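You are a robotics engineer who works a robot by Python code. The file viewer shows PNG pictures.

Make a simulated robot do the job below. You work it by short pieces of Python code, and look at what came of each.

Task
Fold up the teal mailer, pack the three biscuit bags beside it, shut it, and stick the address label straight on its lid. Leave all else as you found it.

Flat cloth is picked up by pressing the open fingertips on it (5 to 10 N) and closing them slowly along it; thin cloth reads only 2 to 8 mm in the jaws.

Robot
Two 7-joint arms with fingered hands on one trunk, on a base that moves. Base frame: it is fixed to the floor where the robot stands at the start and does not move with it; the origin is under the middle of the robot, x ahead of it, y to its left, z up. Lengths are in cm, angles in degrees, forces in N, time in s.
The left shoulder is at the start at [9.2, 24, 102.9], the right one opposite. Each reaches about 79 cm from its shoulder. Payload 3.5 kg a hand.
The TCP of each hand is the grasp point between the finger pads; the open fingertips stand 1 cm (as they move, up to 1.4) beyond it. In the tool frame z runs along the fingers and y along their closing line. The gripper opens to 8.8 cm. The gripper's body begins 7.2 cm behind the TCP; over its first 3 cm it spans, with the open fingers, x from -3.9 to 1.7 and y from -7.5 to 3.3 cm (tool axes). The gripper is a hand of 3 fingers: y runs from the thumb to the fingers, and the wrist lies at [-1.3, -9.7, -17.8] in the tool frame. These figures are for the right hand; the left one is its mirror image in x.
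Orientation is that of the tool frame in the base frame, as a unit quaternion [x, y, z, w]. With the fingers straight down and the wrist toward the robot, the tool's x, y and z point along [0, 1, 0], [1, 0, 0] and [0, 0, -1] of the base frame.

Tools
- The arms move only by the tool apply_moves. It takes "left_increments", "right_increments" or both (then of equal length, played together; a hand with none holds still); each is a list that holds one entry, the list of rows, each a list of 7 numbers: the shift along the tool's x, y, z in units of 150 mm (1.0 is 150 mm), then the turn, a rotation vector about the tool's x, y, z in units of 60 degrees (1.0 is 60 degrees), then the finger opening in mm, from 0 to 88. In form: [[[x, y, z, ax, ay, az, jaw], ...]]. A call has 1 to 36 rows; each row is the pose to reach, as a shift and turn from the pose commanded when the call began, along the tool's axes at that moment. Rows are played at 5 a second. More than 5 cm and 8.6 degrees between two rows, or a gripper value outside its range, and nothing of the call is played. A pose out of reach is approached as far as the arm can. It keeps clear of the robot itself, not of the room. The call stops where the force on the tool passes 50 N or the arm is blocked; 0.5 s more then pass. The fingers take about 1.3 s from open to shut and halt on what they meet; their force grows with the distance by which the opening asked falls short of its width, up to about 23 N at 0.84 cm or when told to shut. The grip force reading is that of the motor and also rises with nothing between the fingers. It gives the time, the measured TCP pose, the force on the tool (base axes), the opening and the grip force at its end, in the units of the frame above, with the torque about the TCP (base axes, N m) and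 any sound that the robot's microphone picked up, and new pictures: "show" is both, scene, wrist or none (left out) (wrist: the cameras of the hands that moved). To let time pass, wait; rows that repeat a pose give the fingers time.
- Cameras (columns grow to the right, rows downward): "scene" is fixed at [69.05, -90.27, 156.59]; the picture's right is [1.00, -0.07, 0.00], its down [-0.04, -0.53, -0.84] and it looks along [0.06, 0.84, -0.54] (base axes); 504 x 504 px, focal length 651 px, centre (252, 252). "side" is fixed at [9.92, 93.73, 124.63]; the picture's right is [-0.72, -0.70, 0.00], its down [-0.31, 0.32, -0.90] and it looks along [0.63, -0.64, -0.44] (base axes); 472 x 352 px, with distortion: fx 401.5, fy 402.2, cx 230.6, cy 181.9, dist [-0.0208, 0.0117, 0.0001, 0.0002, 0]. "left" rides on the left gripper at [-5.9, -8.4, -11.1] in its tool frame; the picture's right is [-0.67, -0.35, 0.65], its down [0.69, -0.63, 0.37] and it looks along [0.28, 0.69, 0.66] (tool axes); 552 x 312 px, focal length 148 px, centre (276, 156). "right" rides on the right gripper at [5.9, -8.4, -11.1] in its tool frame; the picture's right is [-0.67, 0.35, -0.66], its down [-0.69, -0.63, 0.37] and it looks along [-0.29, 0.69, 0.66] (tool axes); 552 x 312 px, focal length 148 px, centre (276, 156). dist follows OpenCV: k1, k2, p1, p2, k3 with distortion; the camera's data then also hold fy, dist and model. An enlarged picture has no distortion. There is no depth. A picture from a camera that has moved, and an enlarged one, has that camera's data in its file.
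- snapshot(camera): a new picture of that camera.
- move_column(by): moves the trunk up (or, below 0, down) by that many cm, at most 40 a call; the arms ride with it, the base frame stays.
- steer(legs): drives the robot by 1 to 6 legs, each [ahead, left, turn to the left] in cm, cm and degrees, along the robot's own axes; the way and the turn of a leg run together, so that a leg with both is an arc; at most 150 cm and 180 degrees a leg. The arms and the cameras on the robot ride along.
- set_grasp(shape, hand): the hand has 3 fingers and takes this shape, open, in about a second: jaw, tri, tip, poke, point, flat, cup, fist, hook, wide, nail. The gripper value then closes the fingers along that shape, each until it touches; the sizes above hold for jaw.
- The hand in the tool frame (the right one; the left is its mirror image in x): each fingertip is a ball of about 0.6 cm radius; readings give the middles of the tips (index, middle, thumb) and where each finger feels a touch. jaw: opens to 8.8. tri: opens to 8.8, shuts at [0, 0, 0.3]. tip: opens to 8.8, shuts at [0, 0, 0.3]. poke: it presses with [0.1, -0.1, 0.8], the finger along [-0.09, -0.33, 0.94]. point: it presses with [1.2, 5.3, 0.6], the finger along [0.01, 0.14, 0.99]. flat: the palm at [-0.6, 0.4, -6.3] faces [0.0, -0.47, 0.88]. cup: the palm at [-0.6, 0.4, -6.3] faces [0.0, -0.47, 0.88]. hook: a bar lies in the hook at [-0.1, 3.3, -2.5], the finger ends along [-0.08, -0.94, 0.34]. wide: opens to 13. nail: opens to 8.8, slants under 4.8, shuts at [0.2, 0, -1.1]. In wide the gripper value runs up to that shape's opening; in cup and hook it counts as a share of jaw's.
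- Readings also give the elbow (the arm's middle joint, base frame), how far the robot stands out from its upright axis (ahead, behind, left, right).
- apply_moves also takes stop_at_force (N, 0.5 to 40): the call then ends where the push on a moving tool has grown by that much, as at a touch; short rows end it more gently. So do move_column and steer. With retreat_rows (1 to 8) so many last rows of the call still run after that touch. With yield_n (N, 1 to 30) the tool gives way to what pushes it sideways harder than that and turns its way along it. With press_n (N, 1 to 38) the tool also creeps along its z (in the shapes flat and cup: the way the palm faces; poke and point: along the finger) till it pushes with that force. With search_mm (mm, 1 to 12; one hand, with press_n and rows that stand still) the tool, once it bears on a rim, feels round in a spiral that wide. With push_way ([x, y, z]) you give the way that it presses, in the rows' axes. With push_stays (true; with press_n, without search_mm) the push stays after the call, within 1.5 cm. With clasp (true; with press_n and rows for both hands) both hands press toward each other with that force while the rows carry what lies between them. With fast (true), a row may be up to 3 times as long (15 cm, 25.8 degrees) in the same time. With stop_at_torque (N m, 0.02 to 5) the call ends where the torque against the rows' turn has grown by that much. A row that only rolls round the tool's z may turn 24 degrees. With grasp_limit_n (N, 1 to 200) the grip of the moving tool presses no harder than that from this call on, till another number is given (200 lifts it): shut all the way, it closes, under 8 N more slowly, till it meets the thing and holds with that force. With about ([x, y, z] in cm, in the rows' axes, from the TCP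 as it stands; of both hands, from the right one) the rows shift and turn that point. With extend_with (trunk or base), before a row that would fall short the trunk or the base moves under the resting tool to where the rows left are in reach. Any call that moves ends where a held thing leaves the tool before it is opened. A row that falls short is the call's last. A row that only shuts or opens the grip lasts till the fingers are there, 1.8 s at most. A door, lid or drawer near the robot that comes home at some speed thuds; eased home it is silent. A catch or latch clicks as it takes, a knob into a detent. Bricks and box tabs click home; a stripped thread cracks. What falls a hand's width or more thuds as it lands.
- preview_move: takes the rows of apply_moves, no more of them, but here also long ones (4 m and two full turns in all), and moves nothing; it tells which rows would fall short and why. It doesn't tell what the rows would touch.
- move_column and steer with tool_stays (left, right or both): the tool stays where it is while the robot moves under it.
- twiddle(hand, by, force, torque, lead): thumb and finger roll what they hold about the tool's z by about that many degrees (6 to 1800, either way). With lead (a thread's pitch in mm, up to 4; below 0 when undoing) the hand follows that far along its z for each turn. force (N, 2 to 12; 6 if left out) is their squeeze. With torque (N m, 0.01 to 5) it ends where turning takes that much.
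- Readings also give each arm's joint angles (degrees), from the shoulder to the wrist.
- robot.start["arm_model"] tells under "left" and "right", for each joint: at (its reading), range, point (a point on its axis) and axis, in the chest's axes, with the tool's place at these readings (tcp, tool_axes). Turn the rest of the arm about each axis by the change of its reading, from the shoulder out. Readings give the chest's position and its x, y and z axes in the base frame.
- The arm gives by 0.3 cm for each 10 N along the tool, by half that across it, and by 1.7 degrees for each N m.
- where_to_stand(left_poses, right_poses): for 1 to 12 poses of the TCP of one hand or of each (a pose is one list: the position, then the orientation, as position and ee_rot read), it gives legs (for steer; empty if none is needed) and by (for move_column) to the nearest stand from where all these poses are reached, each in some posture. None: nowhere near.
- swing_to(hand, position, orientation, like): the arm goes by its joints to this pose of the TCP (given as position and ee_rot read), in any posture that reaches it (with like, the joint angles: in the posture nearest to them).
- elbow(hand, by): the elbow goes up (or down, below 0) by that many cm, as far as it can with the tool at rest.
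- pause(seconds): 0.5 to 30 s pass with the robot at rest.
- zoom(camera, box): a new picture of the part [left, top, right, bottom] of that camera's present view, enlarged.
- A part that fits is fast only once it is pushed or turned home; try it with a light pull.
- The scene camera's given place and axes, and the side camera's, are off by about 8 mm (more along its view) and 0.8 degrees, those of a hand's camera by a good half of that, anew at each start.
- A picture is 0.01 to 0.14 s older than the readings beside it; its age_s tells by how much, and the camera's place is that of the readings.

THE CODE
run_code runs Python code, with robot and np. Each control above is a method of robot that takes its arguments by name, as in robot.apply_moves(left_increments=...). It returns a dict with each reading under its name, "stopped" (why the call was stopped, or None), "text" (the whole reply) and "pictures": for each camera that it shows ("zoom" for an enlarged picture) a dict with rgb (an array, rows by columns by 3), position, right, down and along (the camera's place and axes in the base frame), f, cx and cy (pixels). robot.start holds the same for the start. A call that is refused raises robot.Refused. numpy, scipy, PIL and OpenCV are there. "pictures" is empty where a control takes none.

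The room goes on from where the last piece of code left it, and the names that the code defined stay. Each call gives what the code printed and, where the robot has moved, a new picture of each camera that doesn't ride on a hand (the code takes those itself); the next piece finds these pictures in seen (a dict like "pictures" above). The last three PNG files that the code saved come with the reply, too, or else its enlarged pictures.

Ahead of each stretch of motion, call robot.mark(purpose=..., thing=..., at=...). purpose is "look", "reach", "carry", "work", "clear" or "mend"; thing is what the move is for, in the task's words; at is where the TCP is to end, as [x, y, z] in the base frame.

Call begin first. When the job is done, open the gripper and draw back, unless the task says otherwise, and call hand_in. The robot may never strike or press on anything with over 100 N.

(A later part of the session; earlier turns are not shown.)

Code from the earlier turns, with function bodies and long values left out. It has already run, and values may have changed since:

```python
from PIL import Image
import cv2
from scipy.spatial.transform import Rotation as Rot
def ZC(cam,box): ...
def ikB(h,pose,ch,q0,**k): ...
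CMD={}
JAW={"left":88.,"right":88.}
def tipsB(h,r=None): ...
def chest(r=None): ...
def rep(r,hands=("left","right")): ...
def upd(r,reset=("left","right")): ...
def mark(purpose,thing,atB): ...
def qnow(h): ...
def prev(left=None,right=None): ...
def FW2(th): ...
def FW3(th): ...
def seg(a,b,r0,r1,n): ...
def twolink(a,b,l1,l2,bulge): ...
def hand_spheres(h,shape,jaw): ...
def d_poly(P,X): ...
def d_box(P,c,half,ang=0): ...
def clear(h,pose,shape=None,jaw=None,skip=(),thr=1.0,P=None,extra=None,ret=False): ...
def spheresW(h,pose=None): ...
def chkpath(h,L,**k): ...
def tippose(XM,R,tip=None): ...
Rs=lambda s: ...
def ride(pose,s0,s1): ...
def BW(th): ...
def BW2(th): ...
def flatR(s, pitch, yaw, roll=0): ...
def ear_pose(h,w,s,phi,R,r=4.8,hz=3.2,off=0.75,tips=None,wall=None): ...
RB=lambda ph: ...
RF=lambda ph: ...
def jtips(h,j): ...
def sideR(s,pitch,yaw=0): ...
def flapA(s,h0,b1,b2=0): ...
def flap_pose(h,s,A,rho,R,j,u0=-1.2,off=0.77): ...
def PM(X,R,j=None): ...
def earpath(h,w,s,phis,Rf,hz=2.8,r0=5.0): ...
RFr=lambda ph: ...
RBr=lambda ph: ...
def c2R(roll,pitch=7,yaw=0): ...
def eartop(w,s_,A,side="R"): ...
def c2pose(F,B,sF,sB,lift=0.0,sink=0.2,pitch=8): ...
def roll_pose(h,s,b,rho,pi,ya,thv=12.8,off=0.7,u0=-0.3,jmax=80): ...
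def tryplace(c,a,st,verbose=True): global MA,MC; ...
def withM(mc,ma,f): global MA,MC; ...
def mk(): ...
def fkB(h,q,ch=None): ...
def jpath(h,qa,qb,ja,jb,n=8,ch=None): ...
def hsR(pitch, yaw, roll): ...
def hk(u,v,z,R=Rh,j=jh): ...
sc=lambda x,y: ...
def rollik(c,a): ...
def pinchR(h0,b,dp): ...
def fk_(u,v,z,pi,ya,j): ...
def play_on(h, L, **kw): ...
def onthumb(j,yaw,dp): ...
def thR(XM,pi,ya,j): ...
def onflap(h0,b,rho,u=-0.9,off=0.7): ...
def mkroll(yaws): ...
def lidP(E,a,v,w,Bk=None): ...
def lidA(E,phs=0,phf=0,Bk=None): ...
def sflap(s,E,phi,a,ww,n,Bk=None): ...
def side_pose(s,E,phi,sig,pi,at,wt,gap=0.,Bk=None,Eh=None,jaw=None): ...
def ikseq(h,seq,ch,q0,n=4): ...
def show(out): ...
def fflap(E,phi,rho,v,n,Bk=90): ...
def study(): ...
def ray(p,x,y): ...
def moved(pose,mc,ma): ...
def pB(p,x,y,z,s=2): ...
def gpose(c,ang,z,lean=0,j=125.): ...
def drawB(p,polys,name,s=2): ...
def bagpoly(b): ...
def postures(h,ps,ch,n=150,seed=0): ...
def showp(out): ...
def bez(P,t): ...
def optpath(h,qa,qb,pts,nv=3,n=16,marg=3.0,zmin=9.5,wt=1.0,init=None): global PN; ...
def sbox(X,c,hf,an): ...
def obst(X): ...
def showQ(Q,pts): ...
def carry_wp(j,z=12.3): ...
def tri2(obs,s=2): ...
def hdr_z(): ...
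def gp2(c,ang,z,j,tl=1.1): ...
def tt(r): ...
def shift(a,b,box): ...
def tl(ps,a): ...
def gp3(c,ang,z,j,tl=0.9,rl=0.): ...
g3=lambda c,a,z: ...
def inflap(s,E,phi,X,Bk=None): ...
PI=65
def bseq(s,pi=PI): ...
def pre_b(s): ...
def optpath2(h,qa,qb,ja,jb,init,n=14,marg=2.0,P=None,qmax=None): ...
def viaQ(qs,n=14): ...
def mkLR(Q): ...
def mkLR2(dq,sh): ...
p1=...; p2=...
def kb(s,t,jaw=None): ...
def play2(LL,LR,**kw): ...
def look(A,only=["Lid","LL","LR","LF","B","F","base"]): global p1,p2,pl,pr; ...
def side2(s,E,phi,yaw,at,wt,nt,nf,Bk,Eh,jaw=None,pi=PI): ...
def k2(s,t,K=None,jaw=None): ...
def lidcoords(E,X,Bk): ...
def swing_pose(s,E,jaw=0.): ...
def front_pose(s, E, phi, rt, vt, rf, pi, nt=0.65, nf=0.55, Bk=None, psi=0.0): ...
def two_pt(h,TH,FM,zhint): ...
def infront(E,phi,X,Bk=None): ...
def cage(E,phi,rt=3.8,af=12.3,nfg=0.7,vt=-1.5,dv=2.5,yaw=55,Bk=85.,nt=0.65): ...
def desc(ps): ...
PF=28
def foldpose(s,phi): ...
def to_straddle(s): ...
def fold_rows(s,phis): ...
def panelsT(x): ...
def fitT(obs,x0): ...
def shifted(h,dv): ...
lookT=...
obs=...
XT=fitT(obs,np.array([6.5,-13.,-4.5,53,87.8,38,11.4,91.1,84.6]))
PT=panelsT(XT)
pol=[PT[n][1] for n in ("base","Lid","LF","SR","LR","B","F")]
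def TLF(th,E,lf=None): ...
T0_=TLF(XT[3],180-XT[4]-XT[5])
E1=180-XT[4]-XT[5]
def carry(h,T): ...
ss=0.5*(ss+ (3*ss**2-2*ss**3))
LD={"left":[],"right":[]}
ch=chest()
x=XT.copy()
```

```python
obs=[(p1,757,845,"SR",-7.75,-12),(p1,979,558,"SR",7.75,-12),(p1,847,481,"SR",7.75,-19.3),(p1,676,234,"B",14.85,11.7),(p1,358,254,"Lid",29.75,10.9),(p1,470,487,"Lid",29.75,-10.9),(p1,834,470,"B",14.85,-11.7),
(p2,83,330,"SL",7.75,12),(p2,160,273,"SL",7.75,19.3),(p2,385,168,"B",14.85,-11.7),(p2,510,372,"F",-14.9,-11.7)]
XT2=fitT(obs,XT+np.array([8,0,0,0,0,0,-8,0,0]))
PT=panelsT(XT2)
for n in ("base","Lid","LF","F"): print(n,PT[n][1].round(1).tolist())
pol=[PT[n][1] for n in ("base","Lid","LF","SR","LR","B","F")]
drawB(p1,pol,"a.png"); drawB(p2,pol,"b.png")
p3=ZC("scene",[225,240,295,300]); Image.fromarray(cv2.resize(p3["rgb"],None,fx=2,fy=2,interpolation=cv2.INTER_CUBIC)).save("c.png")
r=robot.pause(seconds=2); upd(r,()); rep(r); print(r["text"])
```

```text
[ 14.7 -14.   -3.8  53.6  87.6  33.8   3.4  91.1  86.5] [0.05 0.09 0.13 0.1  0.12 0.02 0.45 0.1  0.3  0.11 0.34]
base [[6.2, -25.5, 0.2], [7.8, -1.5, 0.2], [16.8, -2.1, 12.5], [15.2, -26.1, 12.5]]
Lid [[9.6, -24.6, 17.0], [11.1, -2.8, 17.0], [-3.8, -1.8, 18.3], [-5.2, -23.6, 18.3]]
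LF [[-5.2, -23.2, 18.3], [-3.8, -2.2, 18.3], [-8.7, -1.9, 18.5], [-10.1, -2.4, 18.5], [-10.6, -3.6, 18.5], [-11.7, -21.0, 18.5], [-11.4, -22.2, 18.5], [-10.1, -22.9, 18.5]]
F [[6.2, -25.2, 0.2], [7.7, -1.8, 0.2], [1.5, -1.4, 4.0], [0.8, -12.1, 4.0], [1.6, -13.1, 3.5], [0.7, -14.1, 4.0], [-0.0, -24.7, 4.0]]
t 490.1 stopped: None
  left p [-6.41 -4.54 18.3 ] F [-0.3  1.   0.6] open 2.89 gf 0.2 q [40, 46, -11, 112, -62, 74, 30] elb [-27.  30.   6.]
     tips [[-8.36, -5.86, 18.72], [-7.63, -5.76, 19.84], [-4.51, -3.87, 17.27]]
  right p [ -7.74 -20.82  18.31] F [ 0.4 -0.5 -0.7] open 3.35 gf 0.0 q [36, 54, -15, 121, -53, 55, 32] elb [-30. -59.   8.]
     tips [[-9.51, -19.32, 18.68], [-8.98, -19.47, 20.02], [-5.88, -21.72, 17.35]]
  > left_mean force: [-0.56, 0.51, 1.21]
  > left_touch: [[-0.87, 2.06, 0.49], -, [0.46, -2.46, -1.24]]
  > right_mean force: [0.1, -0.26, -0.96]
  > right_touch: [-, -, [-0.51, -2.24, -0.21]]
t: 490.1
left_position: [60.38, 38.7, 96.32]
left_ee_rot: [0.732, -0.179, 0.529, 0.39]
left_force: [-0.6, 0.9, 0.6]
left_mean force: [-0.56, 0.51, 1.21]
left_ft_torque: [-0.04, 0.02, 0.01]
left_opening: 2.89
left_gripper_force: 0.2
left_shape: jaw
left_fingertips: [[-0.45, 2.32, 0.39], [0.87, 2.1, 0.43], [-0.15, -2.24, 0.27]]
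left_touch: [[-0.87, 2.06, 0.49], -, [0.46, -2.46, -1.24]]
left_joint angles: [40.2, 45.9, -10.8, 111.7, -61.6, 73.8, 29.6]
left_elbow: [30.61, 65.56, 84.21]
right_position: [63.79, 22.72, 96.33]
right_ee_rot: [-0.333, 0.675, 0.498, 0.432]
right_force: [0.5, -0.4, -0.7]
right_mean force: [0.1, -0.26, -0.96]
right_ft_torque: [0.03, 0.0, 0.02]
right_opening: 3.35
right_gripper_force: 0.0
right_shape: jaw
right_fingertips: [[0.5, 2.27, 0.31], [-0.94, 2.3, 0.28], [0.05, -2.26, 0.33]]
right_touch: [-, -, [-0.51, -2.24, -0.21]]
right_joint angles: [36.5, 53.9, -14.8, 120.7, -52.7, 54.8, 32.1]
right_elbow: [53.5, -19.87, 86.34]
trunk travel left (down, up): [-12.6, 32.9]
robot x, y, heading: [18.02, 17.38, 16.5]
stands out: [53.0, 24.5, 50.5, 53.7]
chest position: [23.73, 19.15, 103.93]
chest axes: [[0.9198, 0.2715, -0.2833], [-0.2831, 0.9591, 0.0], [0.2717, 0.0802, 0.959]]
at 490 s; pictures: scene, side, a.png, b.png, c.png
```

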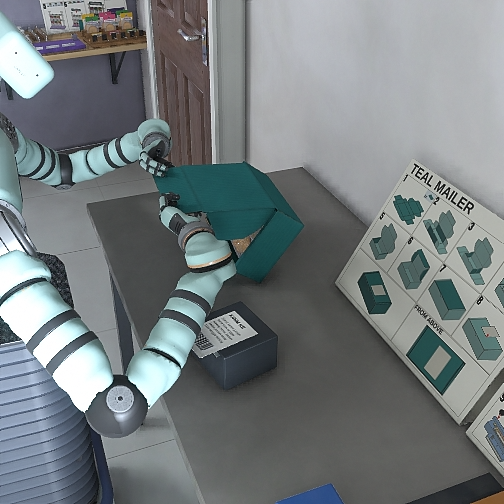

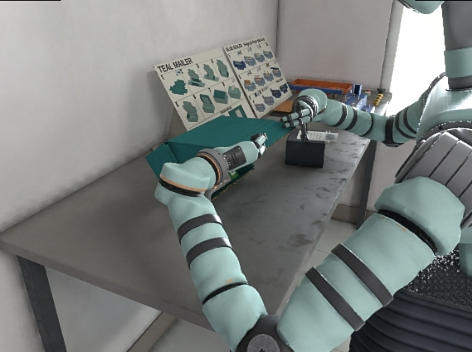

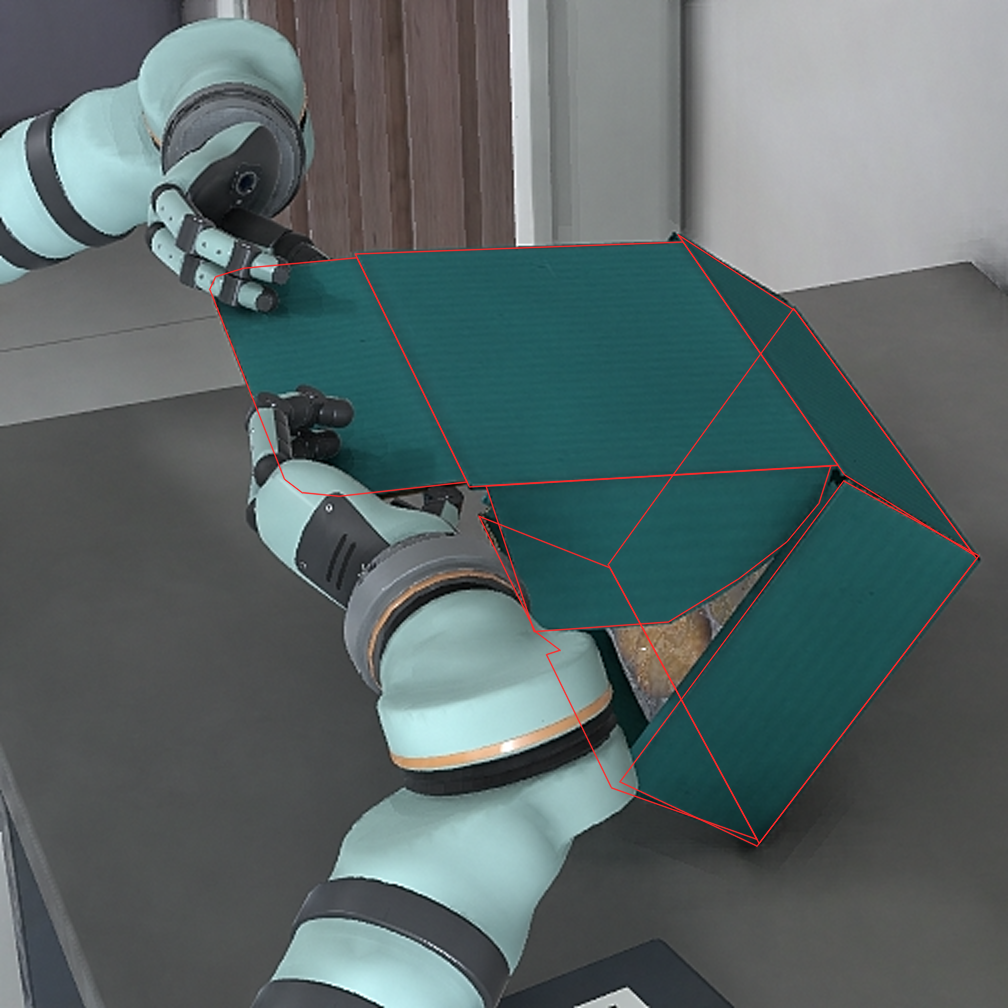

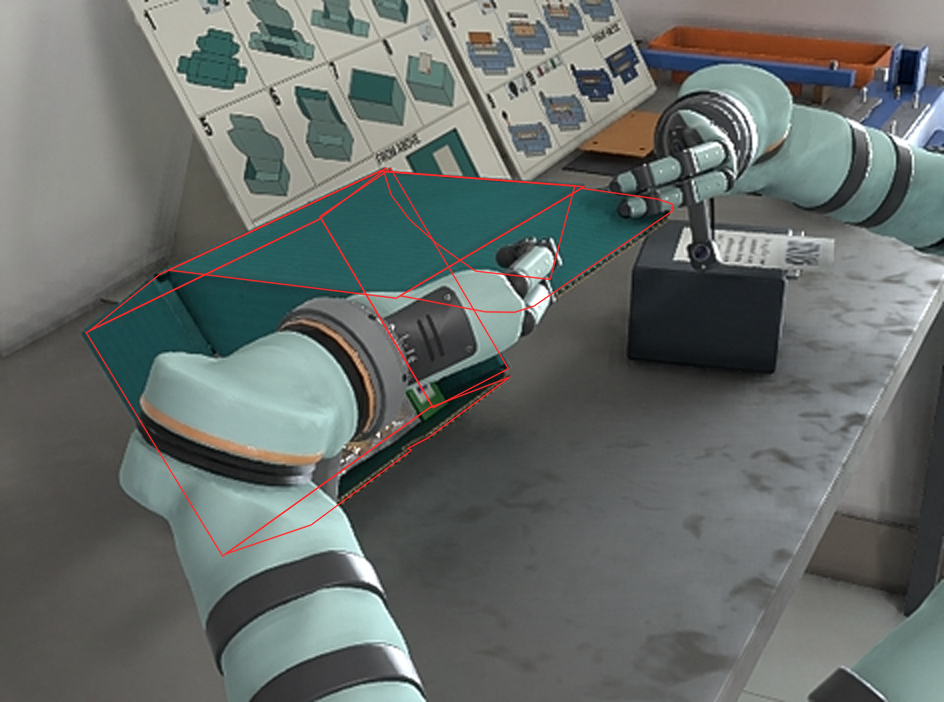

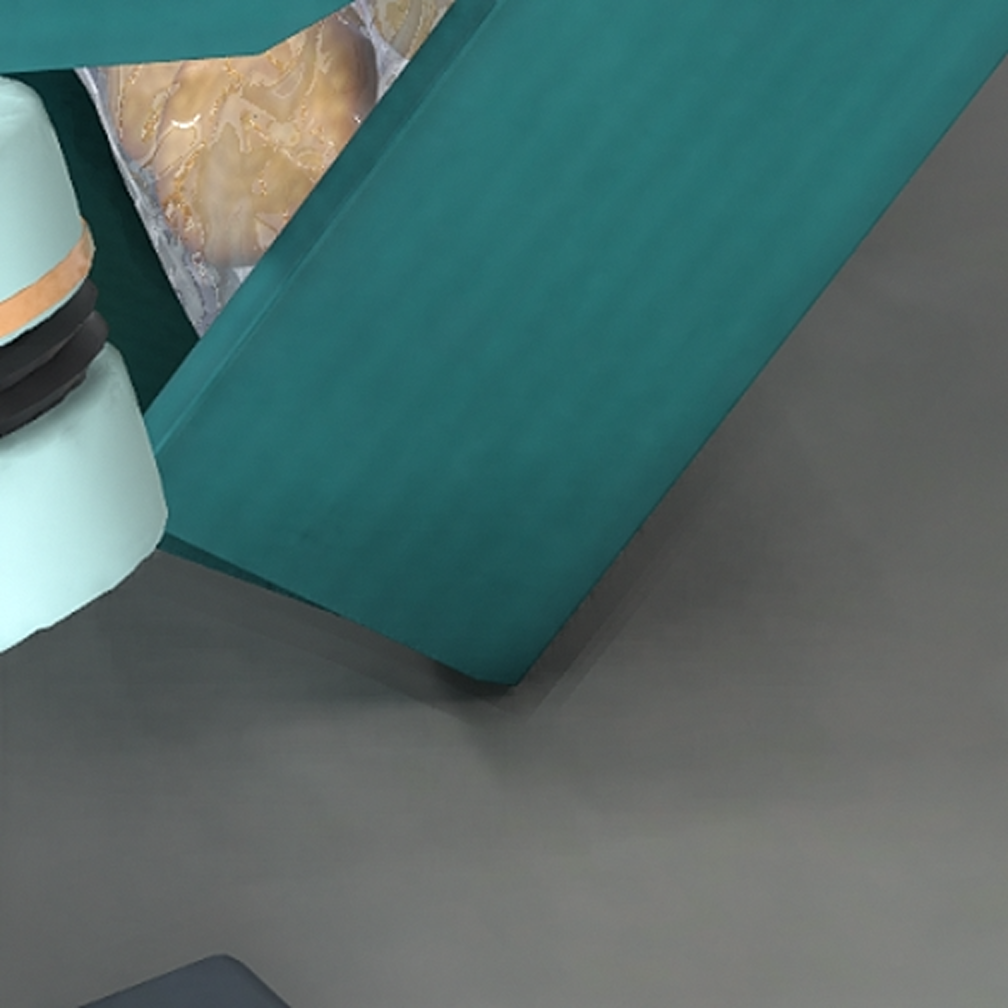

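```python
def up2(p,f=2): return cv2.resize(p["rgb"],None,fx=f,fy=f,interpolation=cv2.INTER_CUBIC)
pa=ZC("scene",[235,195,295,255]); Image.fromarray(up2(pa)).save("a.png")
pb=ZC("side",[160,130,220,175]); Image.fromarray(up2(pb)).save("b.png")
pl=ZC("left",[300,150,380,215]); pr=ZC("right",[170,160,250,225])
im=np.vstack([up2(pl),up2(pr)]); im=(255*(im/255.)**0.55).astype(np.uint8); Image.fromarray(im).save("c.png")
```

```text
at 490 s; pictures: a.png, b.png, c.png
```

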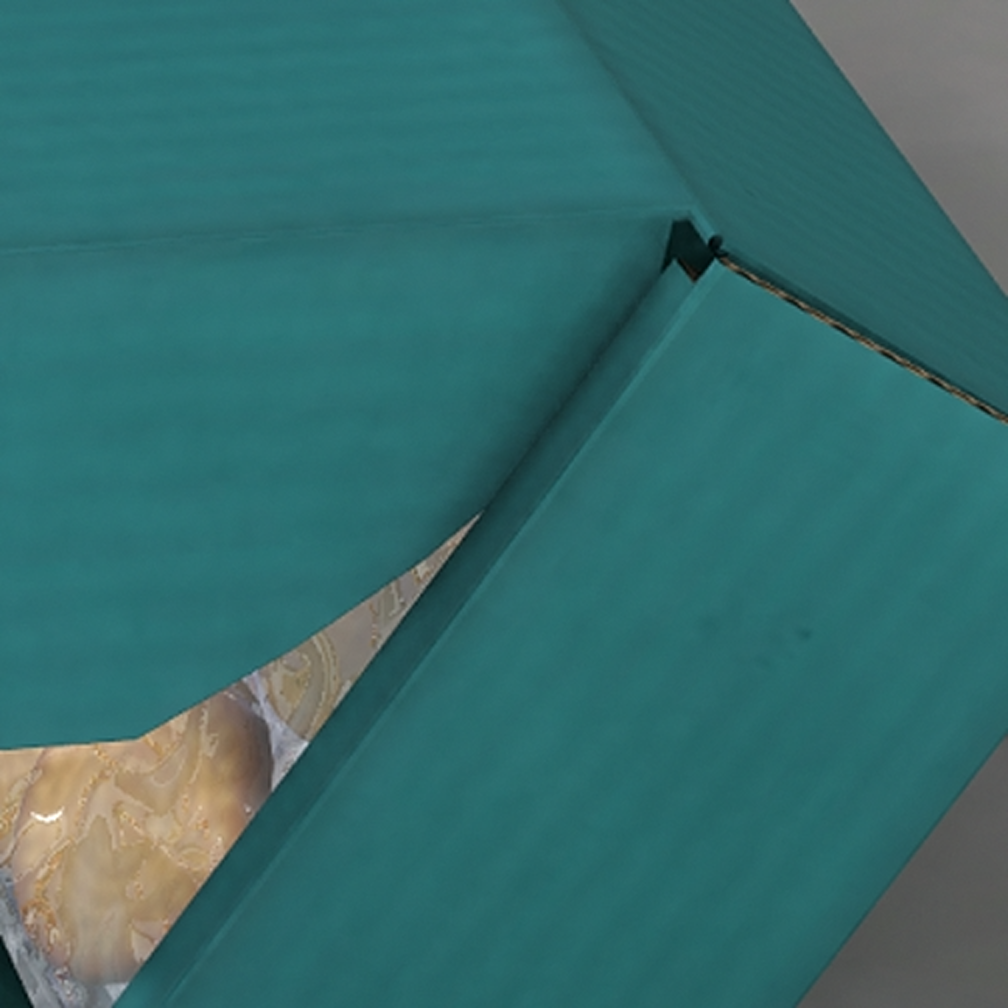

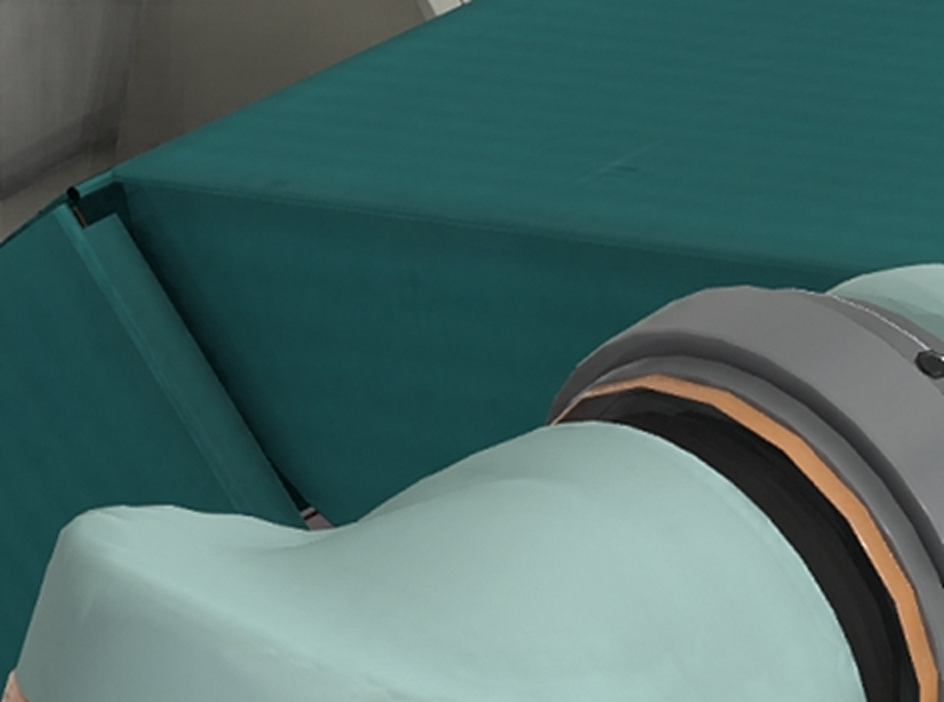

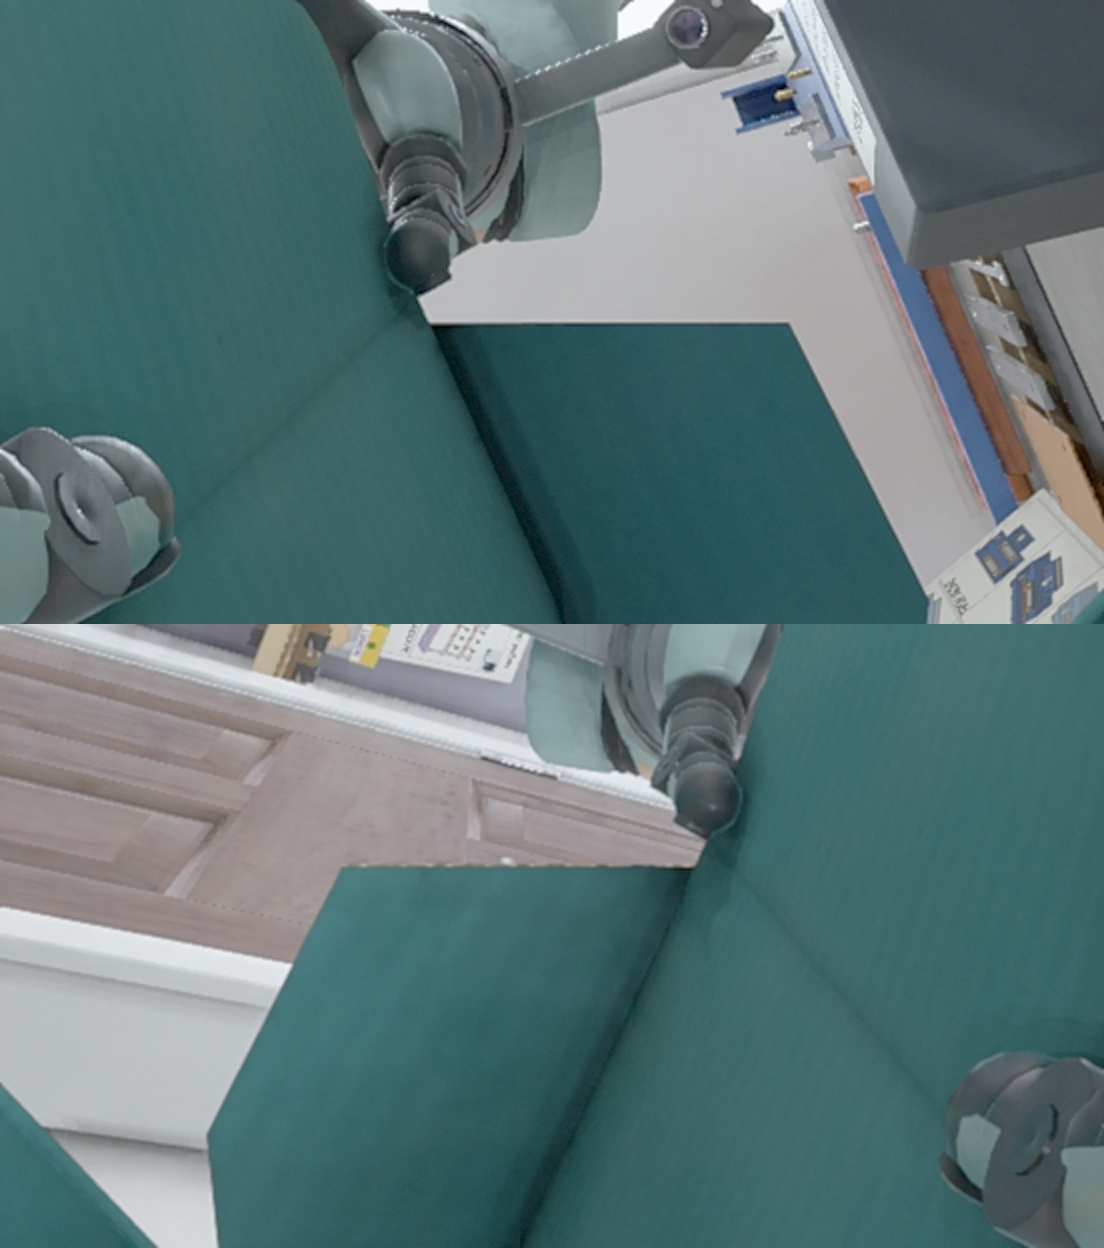

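```python
pl=ZC("left",[315,190,395,265]); pr=ZC("right",[165,215,245,290])
im=np.vstack([up2(pl),up2(pr)]); im=(255*(im/255.)**0.5).astype(np.uint8); Image.fromarray(im).save("c.png")
pl=ZC("left",[340,190,460,310]); pr=ZC("right",[100,190,220,310])
im=np.vstack([up2(pl),up2(pr)]); im=(255*(im/255.)**0.6).astype(np.uint8); Image.fromarray(im).save("b.png")
```

```text
at 490 s; pictures: c.png, b.png
```

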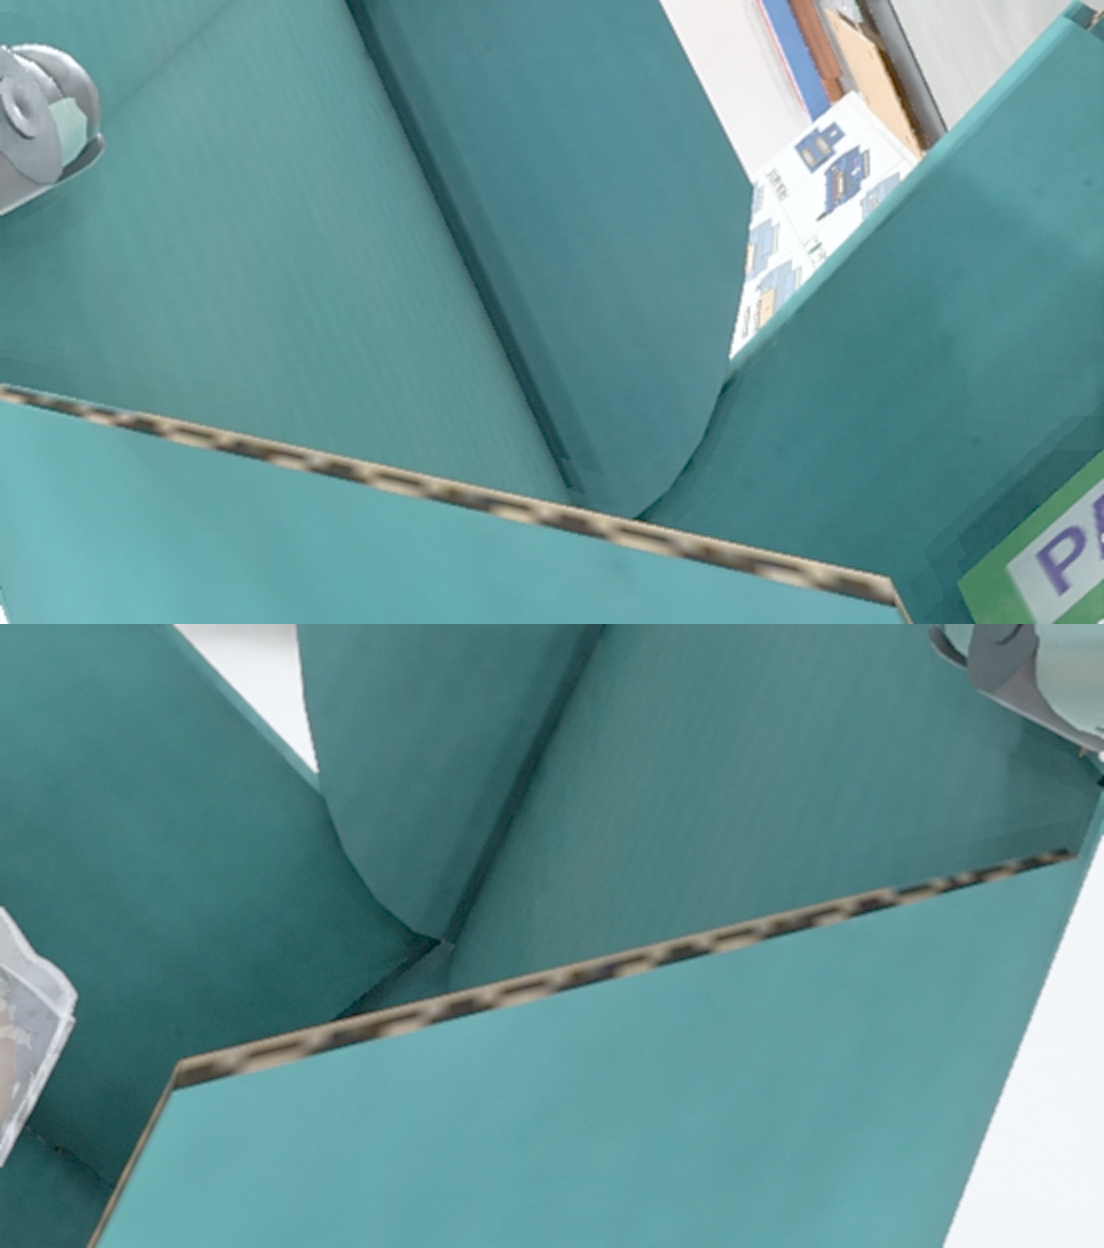

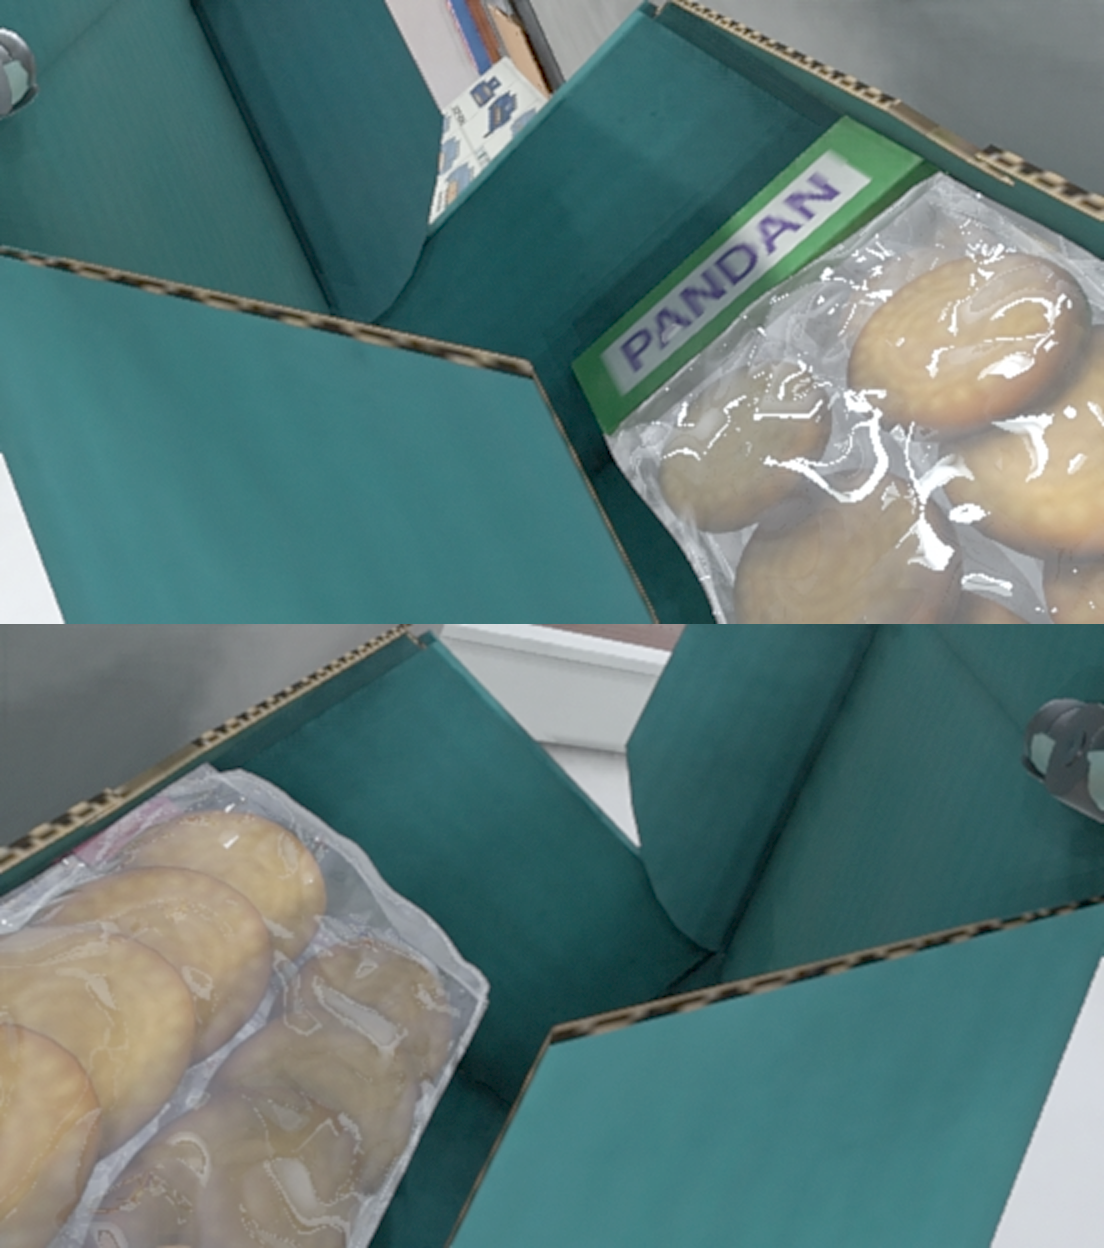

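```python
XT=XT2.copy(); E1=180-XT[4]-XT[5]; T0_=TLF(XT[3],E1)
for h in ("left","right"):
    tp=tipsB(h); print(h,[(np.linalg.inv(T0_)@np.r_[t,1])[:3].round(2).tolist() for t in tp])
ss=np.linspace(0,1,21)[1:]; ss=0.5*(ss+ (3*ss**2-2*ss**3))
LD={"left":[],"right":[]}; par=[]
for s_ in ss:
    th=XT[3]*(1-s_); E=E1 if th>24 else E1-(E1-43)*((24-th)/24)**1.5; lf=np.interp(s_,[0,0.15,1],[XT[6],XT[6]+4,XT[6]+4])
    for h in LD: LD[h].append(carry(h,TLF(th,E,lf+(1.5*min(1,s_/0.15) if h=="right" else 0))))
    par.append((th,E,lf)); print(round(th),round(E),round(lf),LD["left"][-1][0].round(1),LD["right"][-1][0].round(1))
prev(LD["left"],LD["right"])
ch=chest(); print(ch[0])
for h in LD:
    q=qnow(h)
    for i,ps in enumerate(LD[h]):
        q,e,J=ikB(h,ps[:2],ch,q)
        if i%3==1: print(h,np.round(q).astype(int),np.round(e,2),J[0].round(0),J[3].round(0),J[5].round(0), clear(h,ps,P={},thr=6))
print([ (j["range"]) for j in robot.start["arm_model"]["left"]["joints"]] if "joints" in robot.start["arm_model"]["left"] else robot.start["arm_model"]["left"].keys())
```

```text
left [[34.09, 6.59, -0.13], [33.4, 6.74, -1.27], [30.34, 8.83, 1.21]]
right [[34.34, -6.92, -0.09], [33.84, -7.04, -1.44], [30.52, -9.08, 1.13]]
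52 59 4 [-6.1 -4.5 18.6] [ -7.2 -20.9  18.5]
50 59 5 [-5.5 -4.5 19. ] [ -6.6 -20.9  18.9]
48 59 6 [-4.7 -4.6 19.4] [ -5.9 -21.   19.3]
45 59 7 [-3.9 -4.6 19.9] [ -5.  -21.   19.8]
43 59 7 [-2.9 -4.7 20.4] [ -4.1 -21.1  20.3]
40 59 7 [-1.9 -4.8 20.9] [ -3.  -21.1  20.8]
37 59 7 [-0.8 -4.9 21.4] [ -1.9 -21.2  21.3]
33 59 7 [ 0.5 -4.9 21.8] [ -0.7 -21.3  21.8]
30 59 7 [ 1.7 -5.  22.2] [  0.5 -21.4  22.1]
27 59 7 [ 3.  -5.1 22.5] [  1.8 -21.5  22.5]
23 59 7 [ 4.3 -5.2 22.7] [  3.1 -21.6  22.7]
20 58 7 [ 5.4 -5.3 22.7] [  4.3 -21.6  22.6]
17 56 7 [ 6.4 -5.3 22.4] [  5.2 -21.7  22.3]
14 54 7 [ 7.3 -5.4 22. ] [  6.1 -21.8  21.9]
11 52 7 [ 8.  -5.4 21.5] [  6.8 -21.8  21.5]
8 50 7 [ 8.6 -5.5 21. ] [  7.4 -21.8  21. ]
6 48 7 [ 9.1 -5.5 20.5] [  7.9 -21.9  20.4]
3 46 7 [ 9.5 -5.5 20. ] [  8.3 -21.9  19.9]
2 44 7 [ 9.8 -5.6 19.5] [  8.6 -21.9  19.4]
0 43 7 [10.  -5.6 19.1] [  8.8 -21.9  19. ]
every row is in reach
left fingertips at the last pose, as now bent (base frame): [[75.5, 40.6, 98.5], [76.7, 41.1, 99.1], [77.2, 43.3, 95.3]]
right fingertips at the last pose, as now bent (base frame): [[78.3, 27.4, 98.5], [79.4, 27.6, 99.2], [81.2, 25.9, 95.3]]
[-47.13440648 -12.7023377   25.91      ]
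left [ 43  46 -11 108 -61  75  31] 0.01 [-44.   4.  25.] [-26.  29.   7.] [-4. 16. 19.] {}
left [ 48  45 -13 103 -60  75  35] 0.02 [-44.   4.  25.] [-24.  29.   8.] [-1. 16. 20.] {}
left [ 55  45 -15  94 -59  76  43] 0.03 [-44.   4.  25.] [-21.  27.  10.] [ 2. 15. 22.] {}
left [ 62  43 -18  83 -58  79  49] 0.0 [-44.   4.  25.] [-19.  26.  12.] [ 6. 15. 22.] {}
left [ 67  41 -21  73 -58  82  49] 0.03 [-44.   4.  25.] [-17.  24.  13.] [ 9. 15. 22.] {}
left [ 69  39 -23  66 -59  86  46] 0.02 [-44.   4.  25.] [-16.  23.  14.] [11. 15. 20.] {}
left [ 70  38 -24  61 -59  88  42] 0.01 [-44.   4.  25.] [-16.  22.  14.] [11. 15. 19.] {}
right [ 39  54 -16 117 -52  56  33] 0.01 [-44. -30.  25.] [-29. -58.   9.] [ -8. -41.  19.] {'printer': ('cam', 3.5)}
right [ 45  53 -17 112 -51  58  37] 0.03 [-44. -30.  25.] [-27. -58.  10.] [ -5. -41.  20.] {'printer': ('cam', 4.1)}
right [ 51  53 -19 104 -49  59  44] 0.0 [-44. -30.  25.] [-24. -57.  12.] [ -2. -42.  22.] {'printer': ('cam', 5.3)}
right [ 58  52 -23  94 -47  62  51] 0.0 [-44. -30.  25.] [-22. -56.  13.] [  2. -42.  22.] {}
right [ 62  50 -25  86 -47  66  51] 0.02 [-44. -30.  25.] [-20. -54.  14.] [  5. -42.  22.] {}
right [ 64  48 -27  79 -47  69  49] 0.01 [-44. -30.  25.] [-19. -53.  14.] [  7. -42.  20.] {}
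right [ 64  46 -28  75 -48  71  46] 0.01 [-44. -30.  25.] [-19. -52.  13.] [  7. -42.  19.] {}
dict_keys(['at', 'range', 'point', 'axis', 'slides', 'tcp', 'tool_axes'])
at 490 s; pictures: scene, side
```

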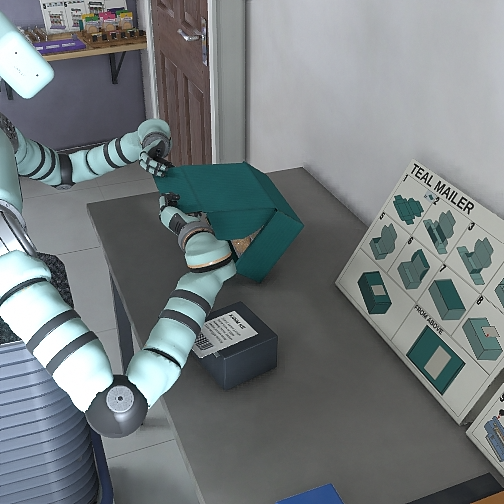

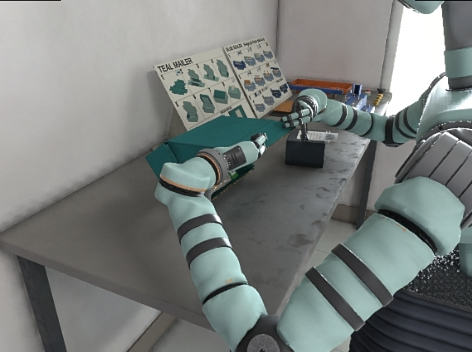

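```python
mark("mend","mailer",LD["left"][-1][0])
r=play2(LD["left"][:11],LD["right"][:11])
x=XT.copy(); x[3]=par[10][0]; x[5]=180-x[4]-par[10][1]; x[6]=5
PT=panelsT(x); pol=[PT[n][1] for n in ("base","Lid","LF","SR","LR","B","F")]
p1=ZC("scene",[150,115,350,315]); drawB(p1,pol,"a.png"); p2=ZC("side",[145,72,385,252]); drawB(p2,pol,"b.png")
pl=ZC("left",[180,60,460,290]); pr=ZC("right",[92,60,372,290]); Image.fromarray(np.vstack([up2(pl),up2(pr)])).save("c.png")
```

```text
t 493.4 stopped: None
  left p [ 4.29 -5.33 22.73] F [0.3 1.9 0.2] open 2.81 gf 0.6 q [62, 44, -19, 85, -57, 77, 50] elb [-19.  26.  12.]
     tips [[2.82, -6.6, 23.71], [3.85, -6.46, 24.73], [5.56, -4.67, 21.06]]
  right p [  3.12 -21.52  22.7 ] F [ 0.2 -0.9 -0.5] open 3.43 gf 0.1 q [58, 53, -22, 96, -46, 61, 51] elb [-22. -56.  14.]
     tips [[1.68, -20.12, 23.74], [2.7, -20.24, 24.81], [4.44, -22.49, 20.95]]
  > left_touch: [[-0.96, 1.9, 0.44], -, [0.35, -2.51, -1.24]]
  > right_touch: [[0.89, 2.09, 0.47], -, [-0.53, -2.33, -0.24]]
  > left joints allow a turn about the tool's z of: [230.0, -170.0]
  > right joints allow a turn about the tool's z of: [160.0, -210.0]
at 493 s; pictures: scene, side, a.png, b.png, c.png
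```

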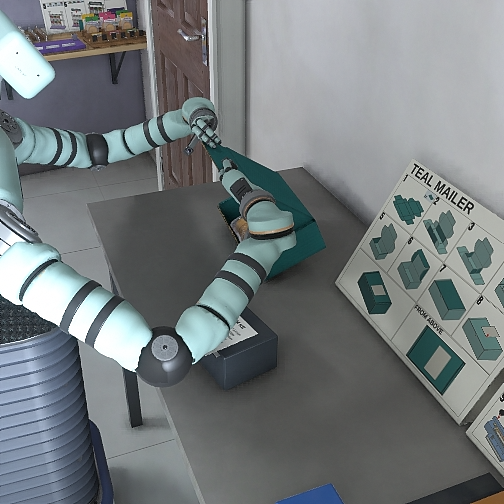

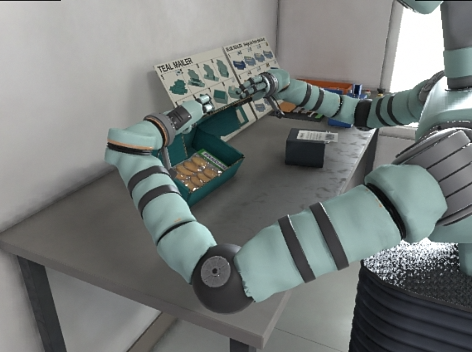

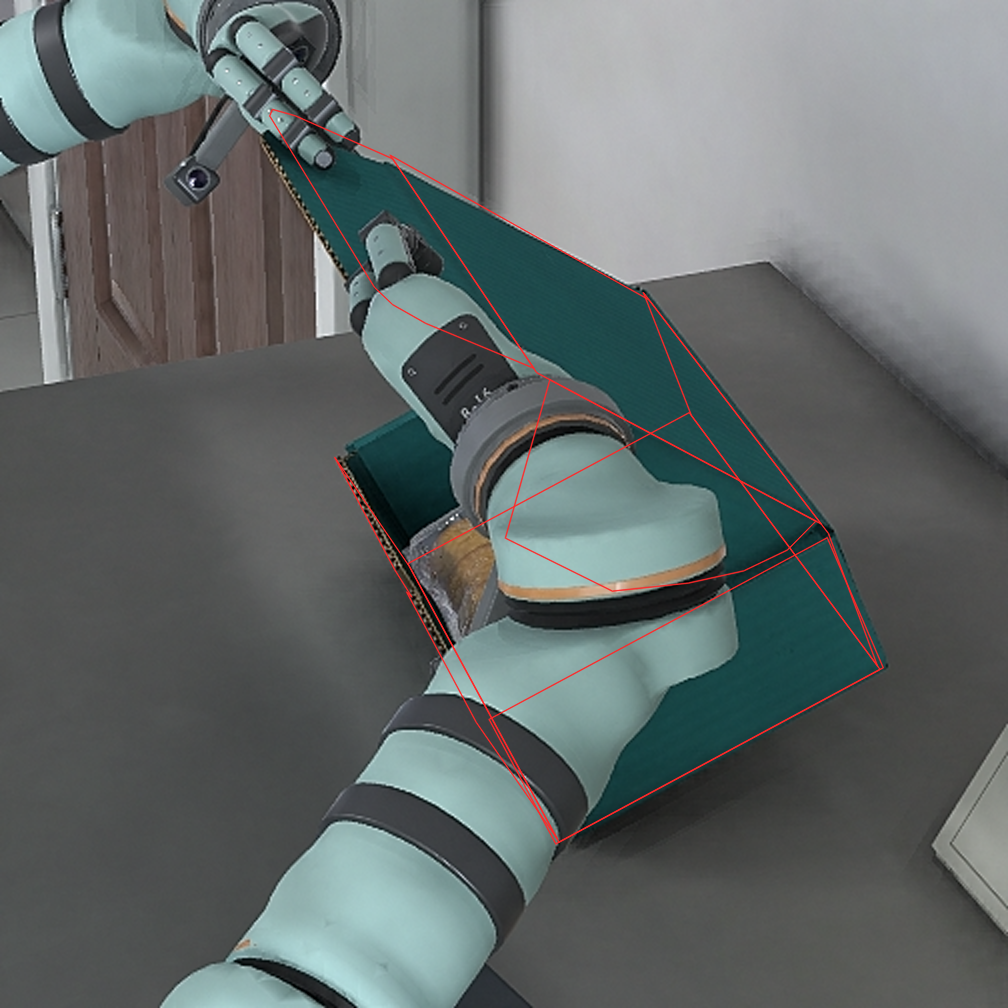

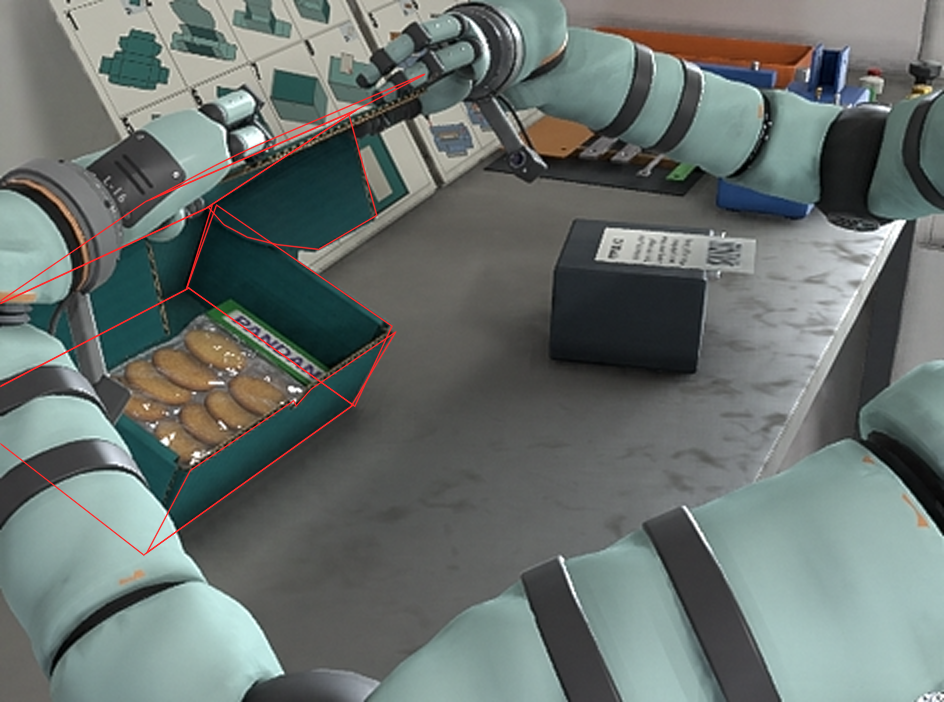

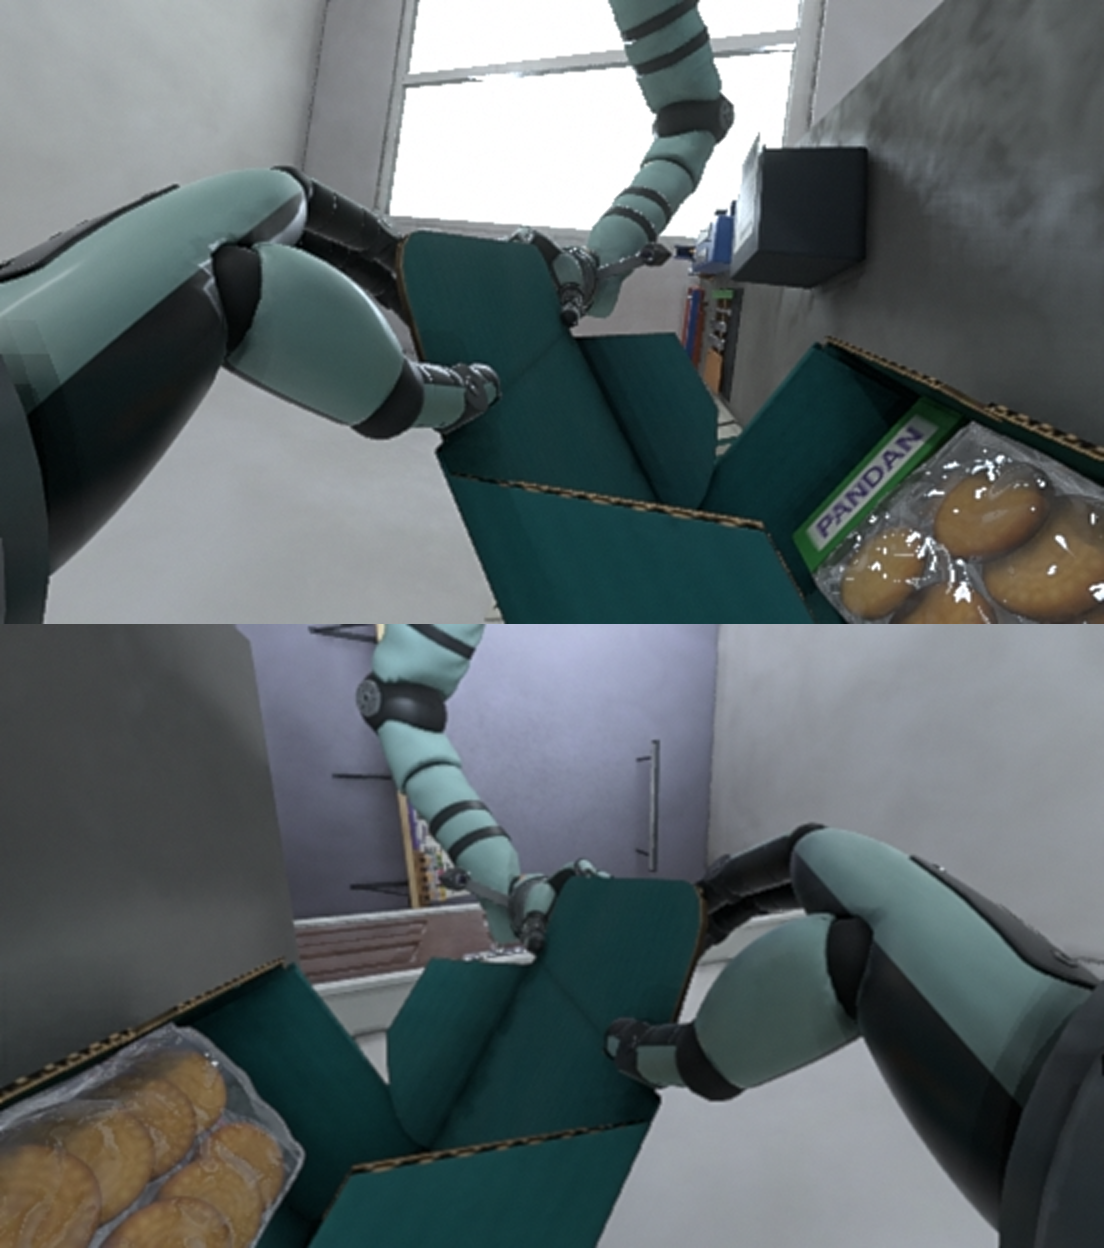

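```python
mark("mend","mailer",LD["right"][-1][0])
r=robot.elbow(hand="right",by=6); upd(r,()); rep(r,("right",))
if not r["stopped"]:
    r=play2(LD["left"][11:],LD["right"][11:])
x=XT.copy(); x[3]=0; x[5]=180-x[4]-43; x[6]=5
PT=panelsT(x); pol=[PT[n][1] for n in ("base","Lid","LF","SR","LR","B","F")]
p1=ZC("scene",[170,115,370,315]); drawB(p1,pol,"a.png"); p2=ZC("side",[125,72,325,222]); drawB(p2,pol,"b.png")
pl=ZC("left",[180,60,460,290]); pr=ZC("right",[92,60,372,290]); Image.fromarray(np.vstack([up2(pl),up2(pr)])).save("c.png")
```

```text
t 494.5 stopped: None
  right p [  3.11 -21.52  22.71] F [ 0.6 -0.1 -0.5] open 3.41 gf 0.1 q [65, 63, -39, 96, -23, 56, 37] elb [-22. -58.  19.]
     tips [[1.73, -19.92, 23.84], [2.69, -20.24, 24.82], [4.41, -22.47, 21.04]]
  > left_touch: [[-0.91, 1.98, 0.49], -, [0.34, -2.53, -1.34]]
  > right_touch: [[0.95, 2.09, 0.32], -, [-0.57, -2.37, -0.12]]
t 497.5 stopped: None
  left p [10.02 -5.75 19.11] F [-0.8  0.8 -3.5] open 2.78 gf 0.0 q [70, 39, -25, 64, -58, 86, 44] elb [-16.  23.  14.]
     tips [[8.7, -7.03, 20.27], [9.86, -6.9, 21.13], [10.94, -5.22, 17.28]]
  right p [  8.91 -21.99  19.15] F [-0.  -0.5  1.4] open 3.32 gf 0.1 q [70, 56, -45, 78, -26, 66, 36] elb [-19. -55.  18.]
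     tips [[7.71, -20.4, 20.47], [8.8, -20.73, 21.31], [10.12, -22.94, 17.22]]
  > left_touch: [[-0.89, 1.85, 0.44], -, [0.44, -2.42, -1.29]]
  > right_touch: [[0.88, 2.09, 0.44], -, [-0.49, -2.27, -0.13]]
  > left joints allow a turn about the tool's z of: [360.0, -230.0]
  > right joints allow a turn about the tool's z of: [170.0, -220.0]
at 498 s; pictures: scene, side, a.png, b.png, c.png
```

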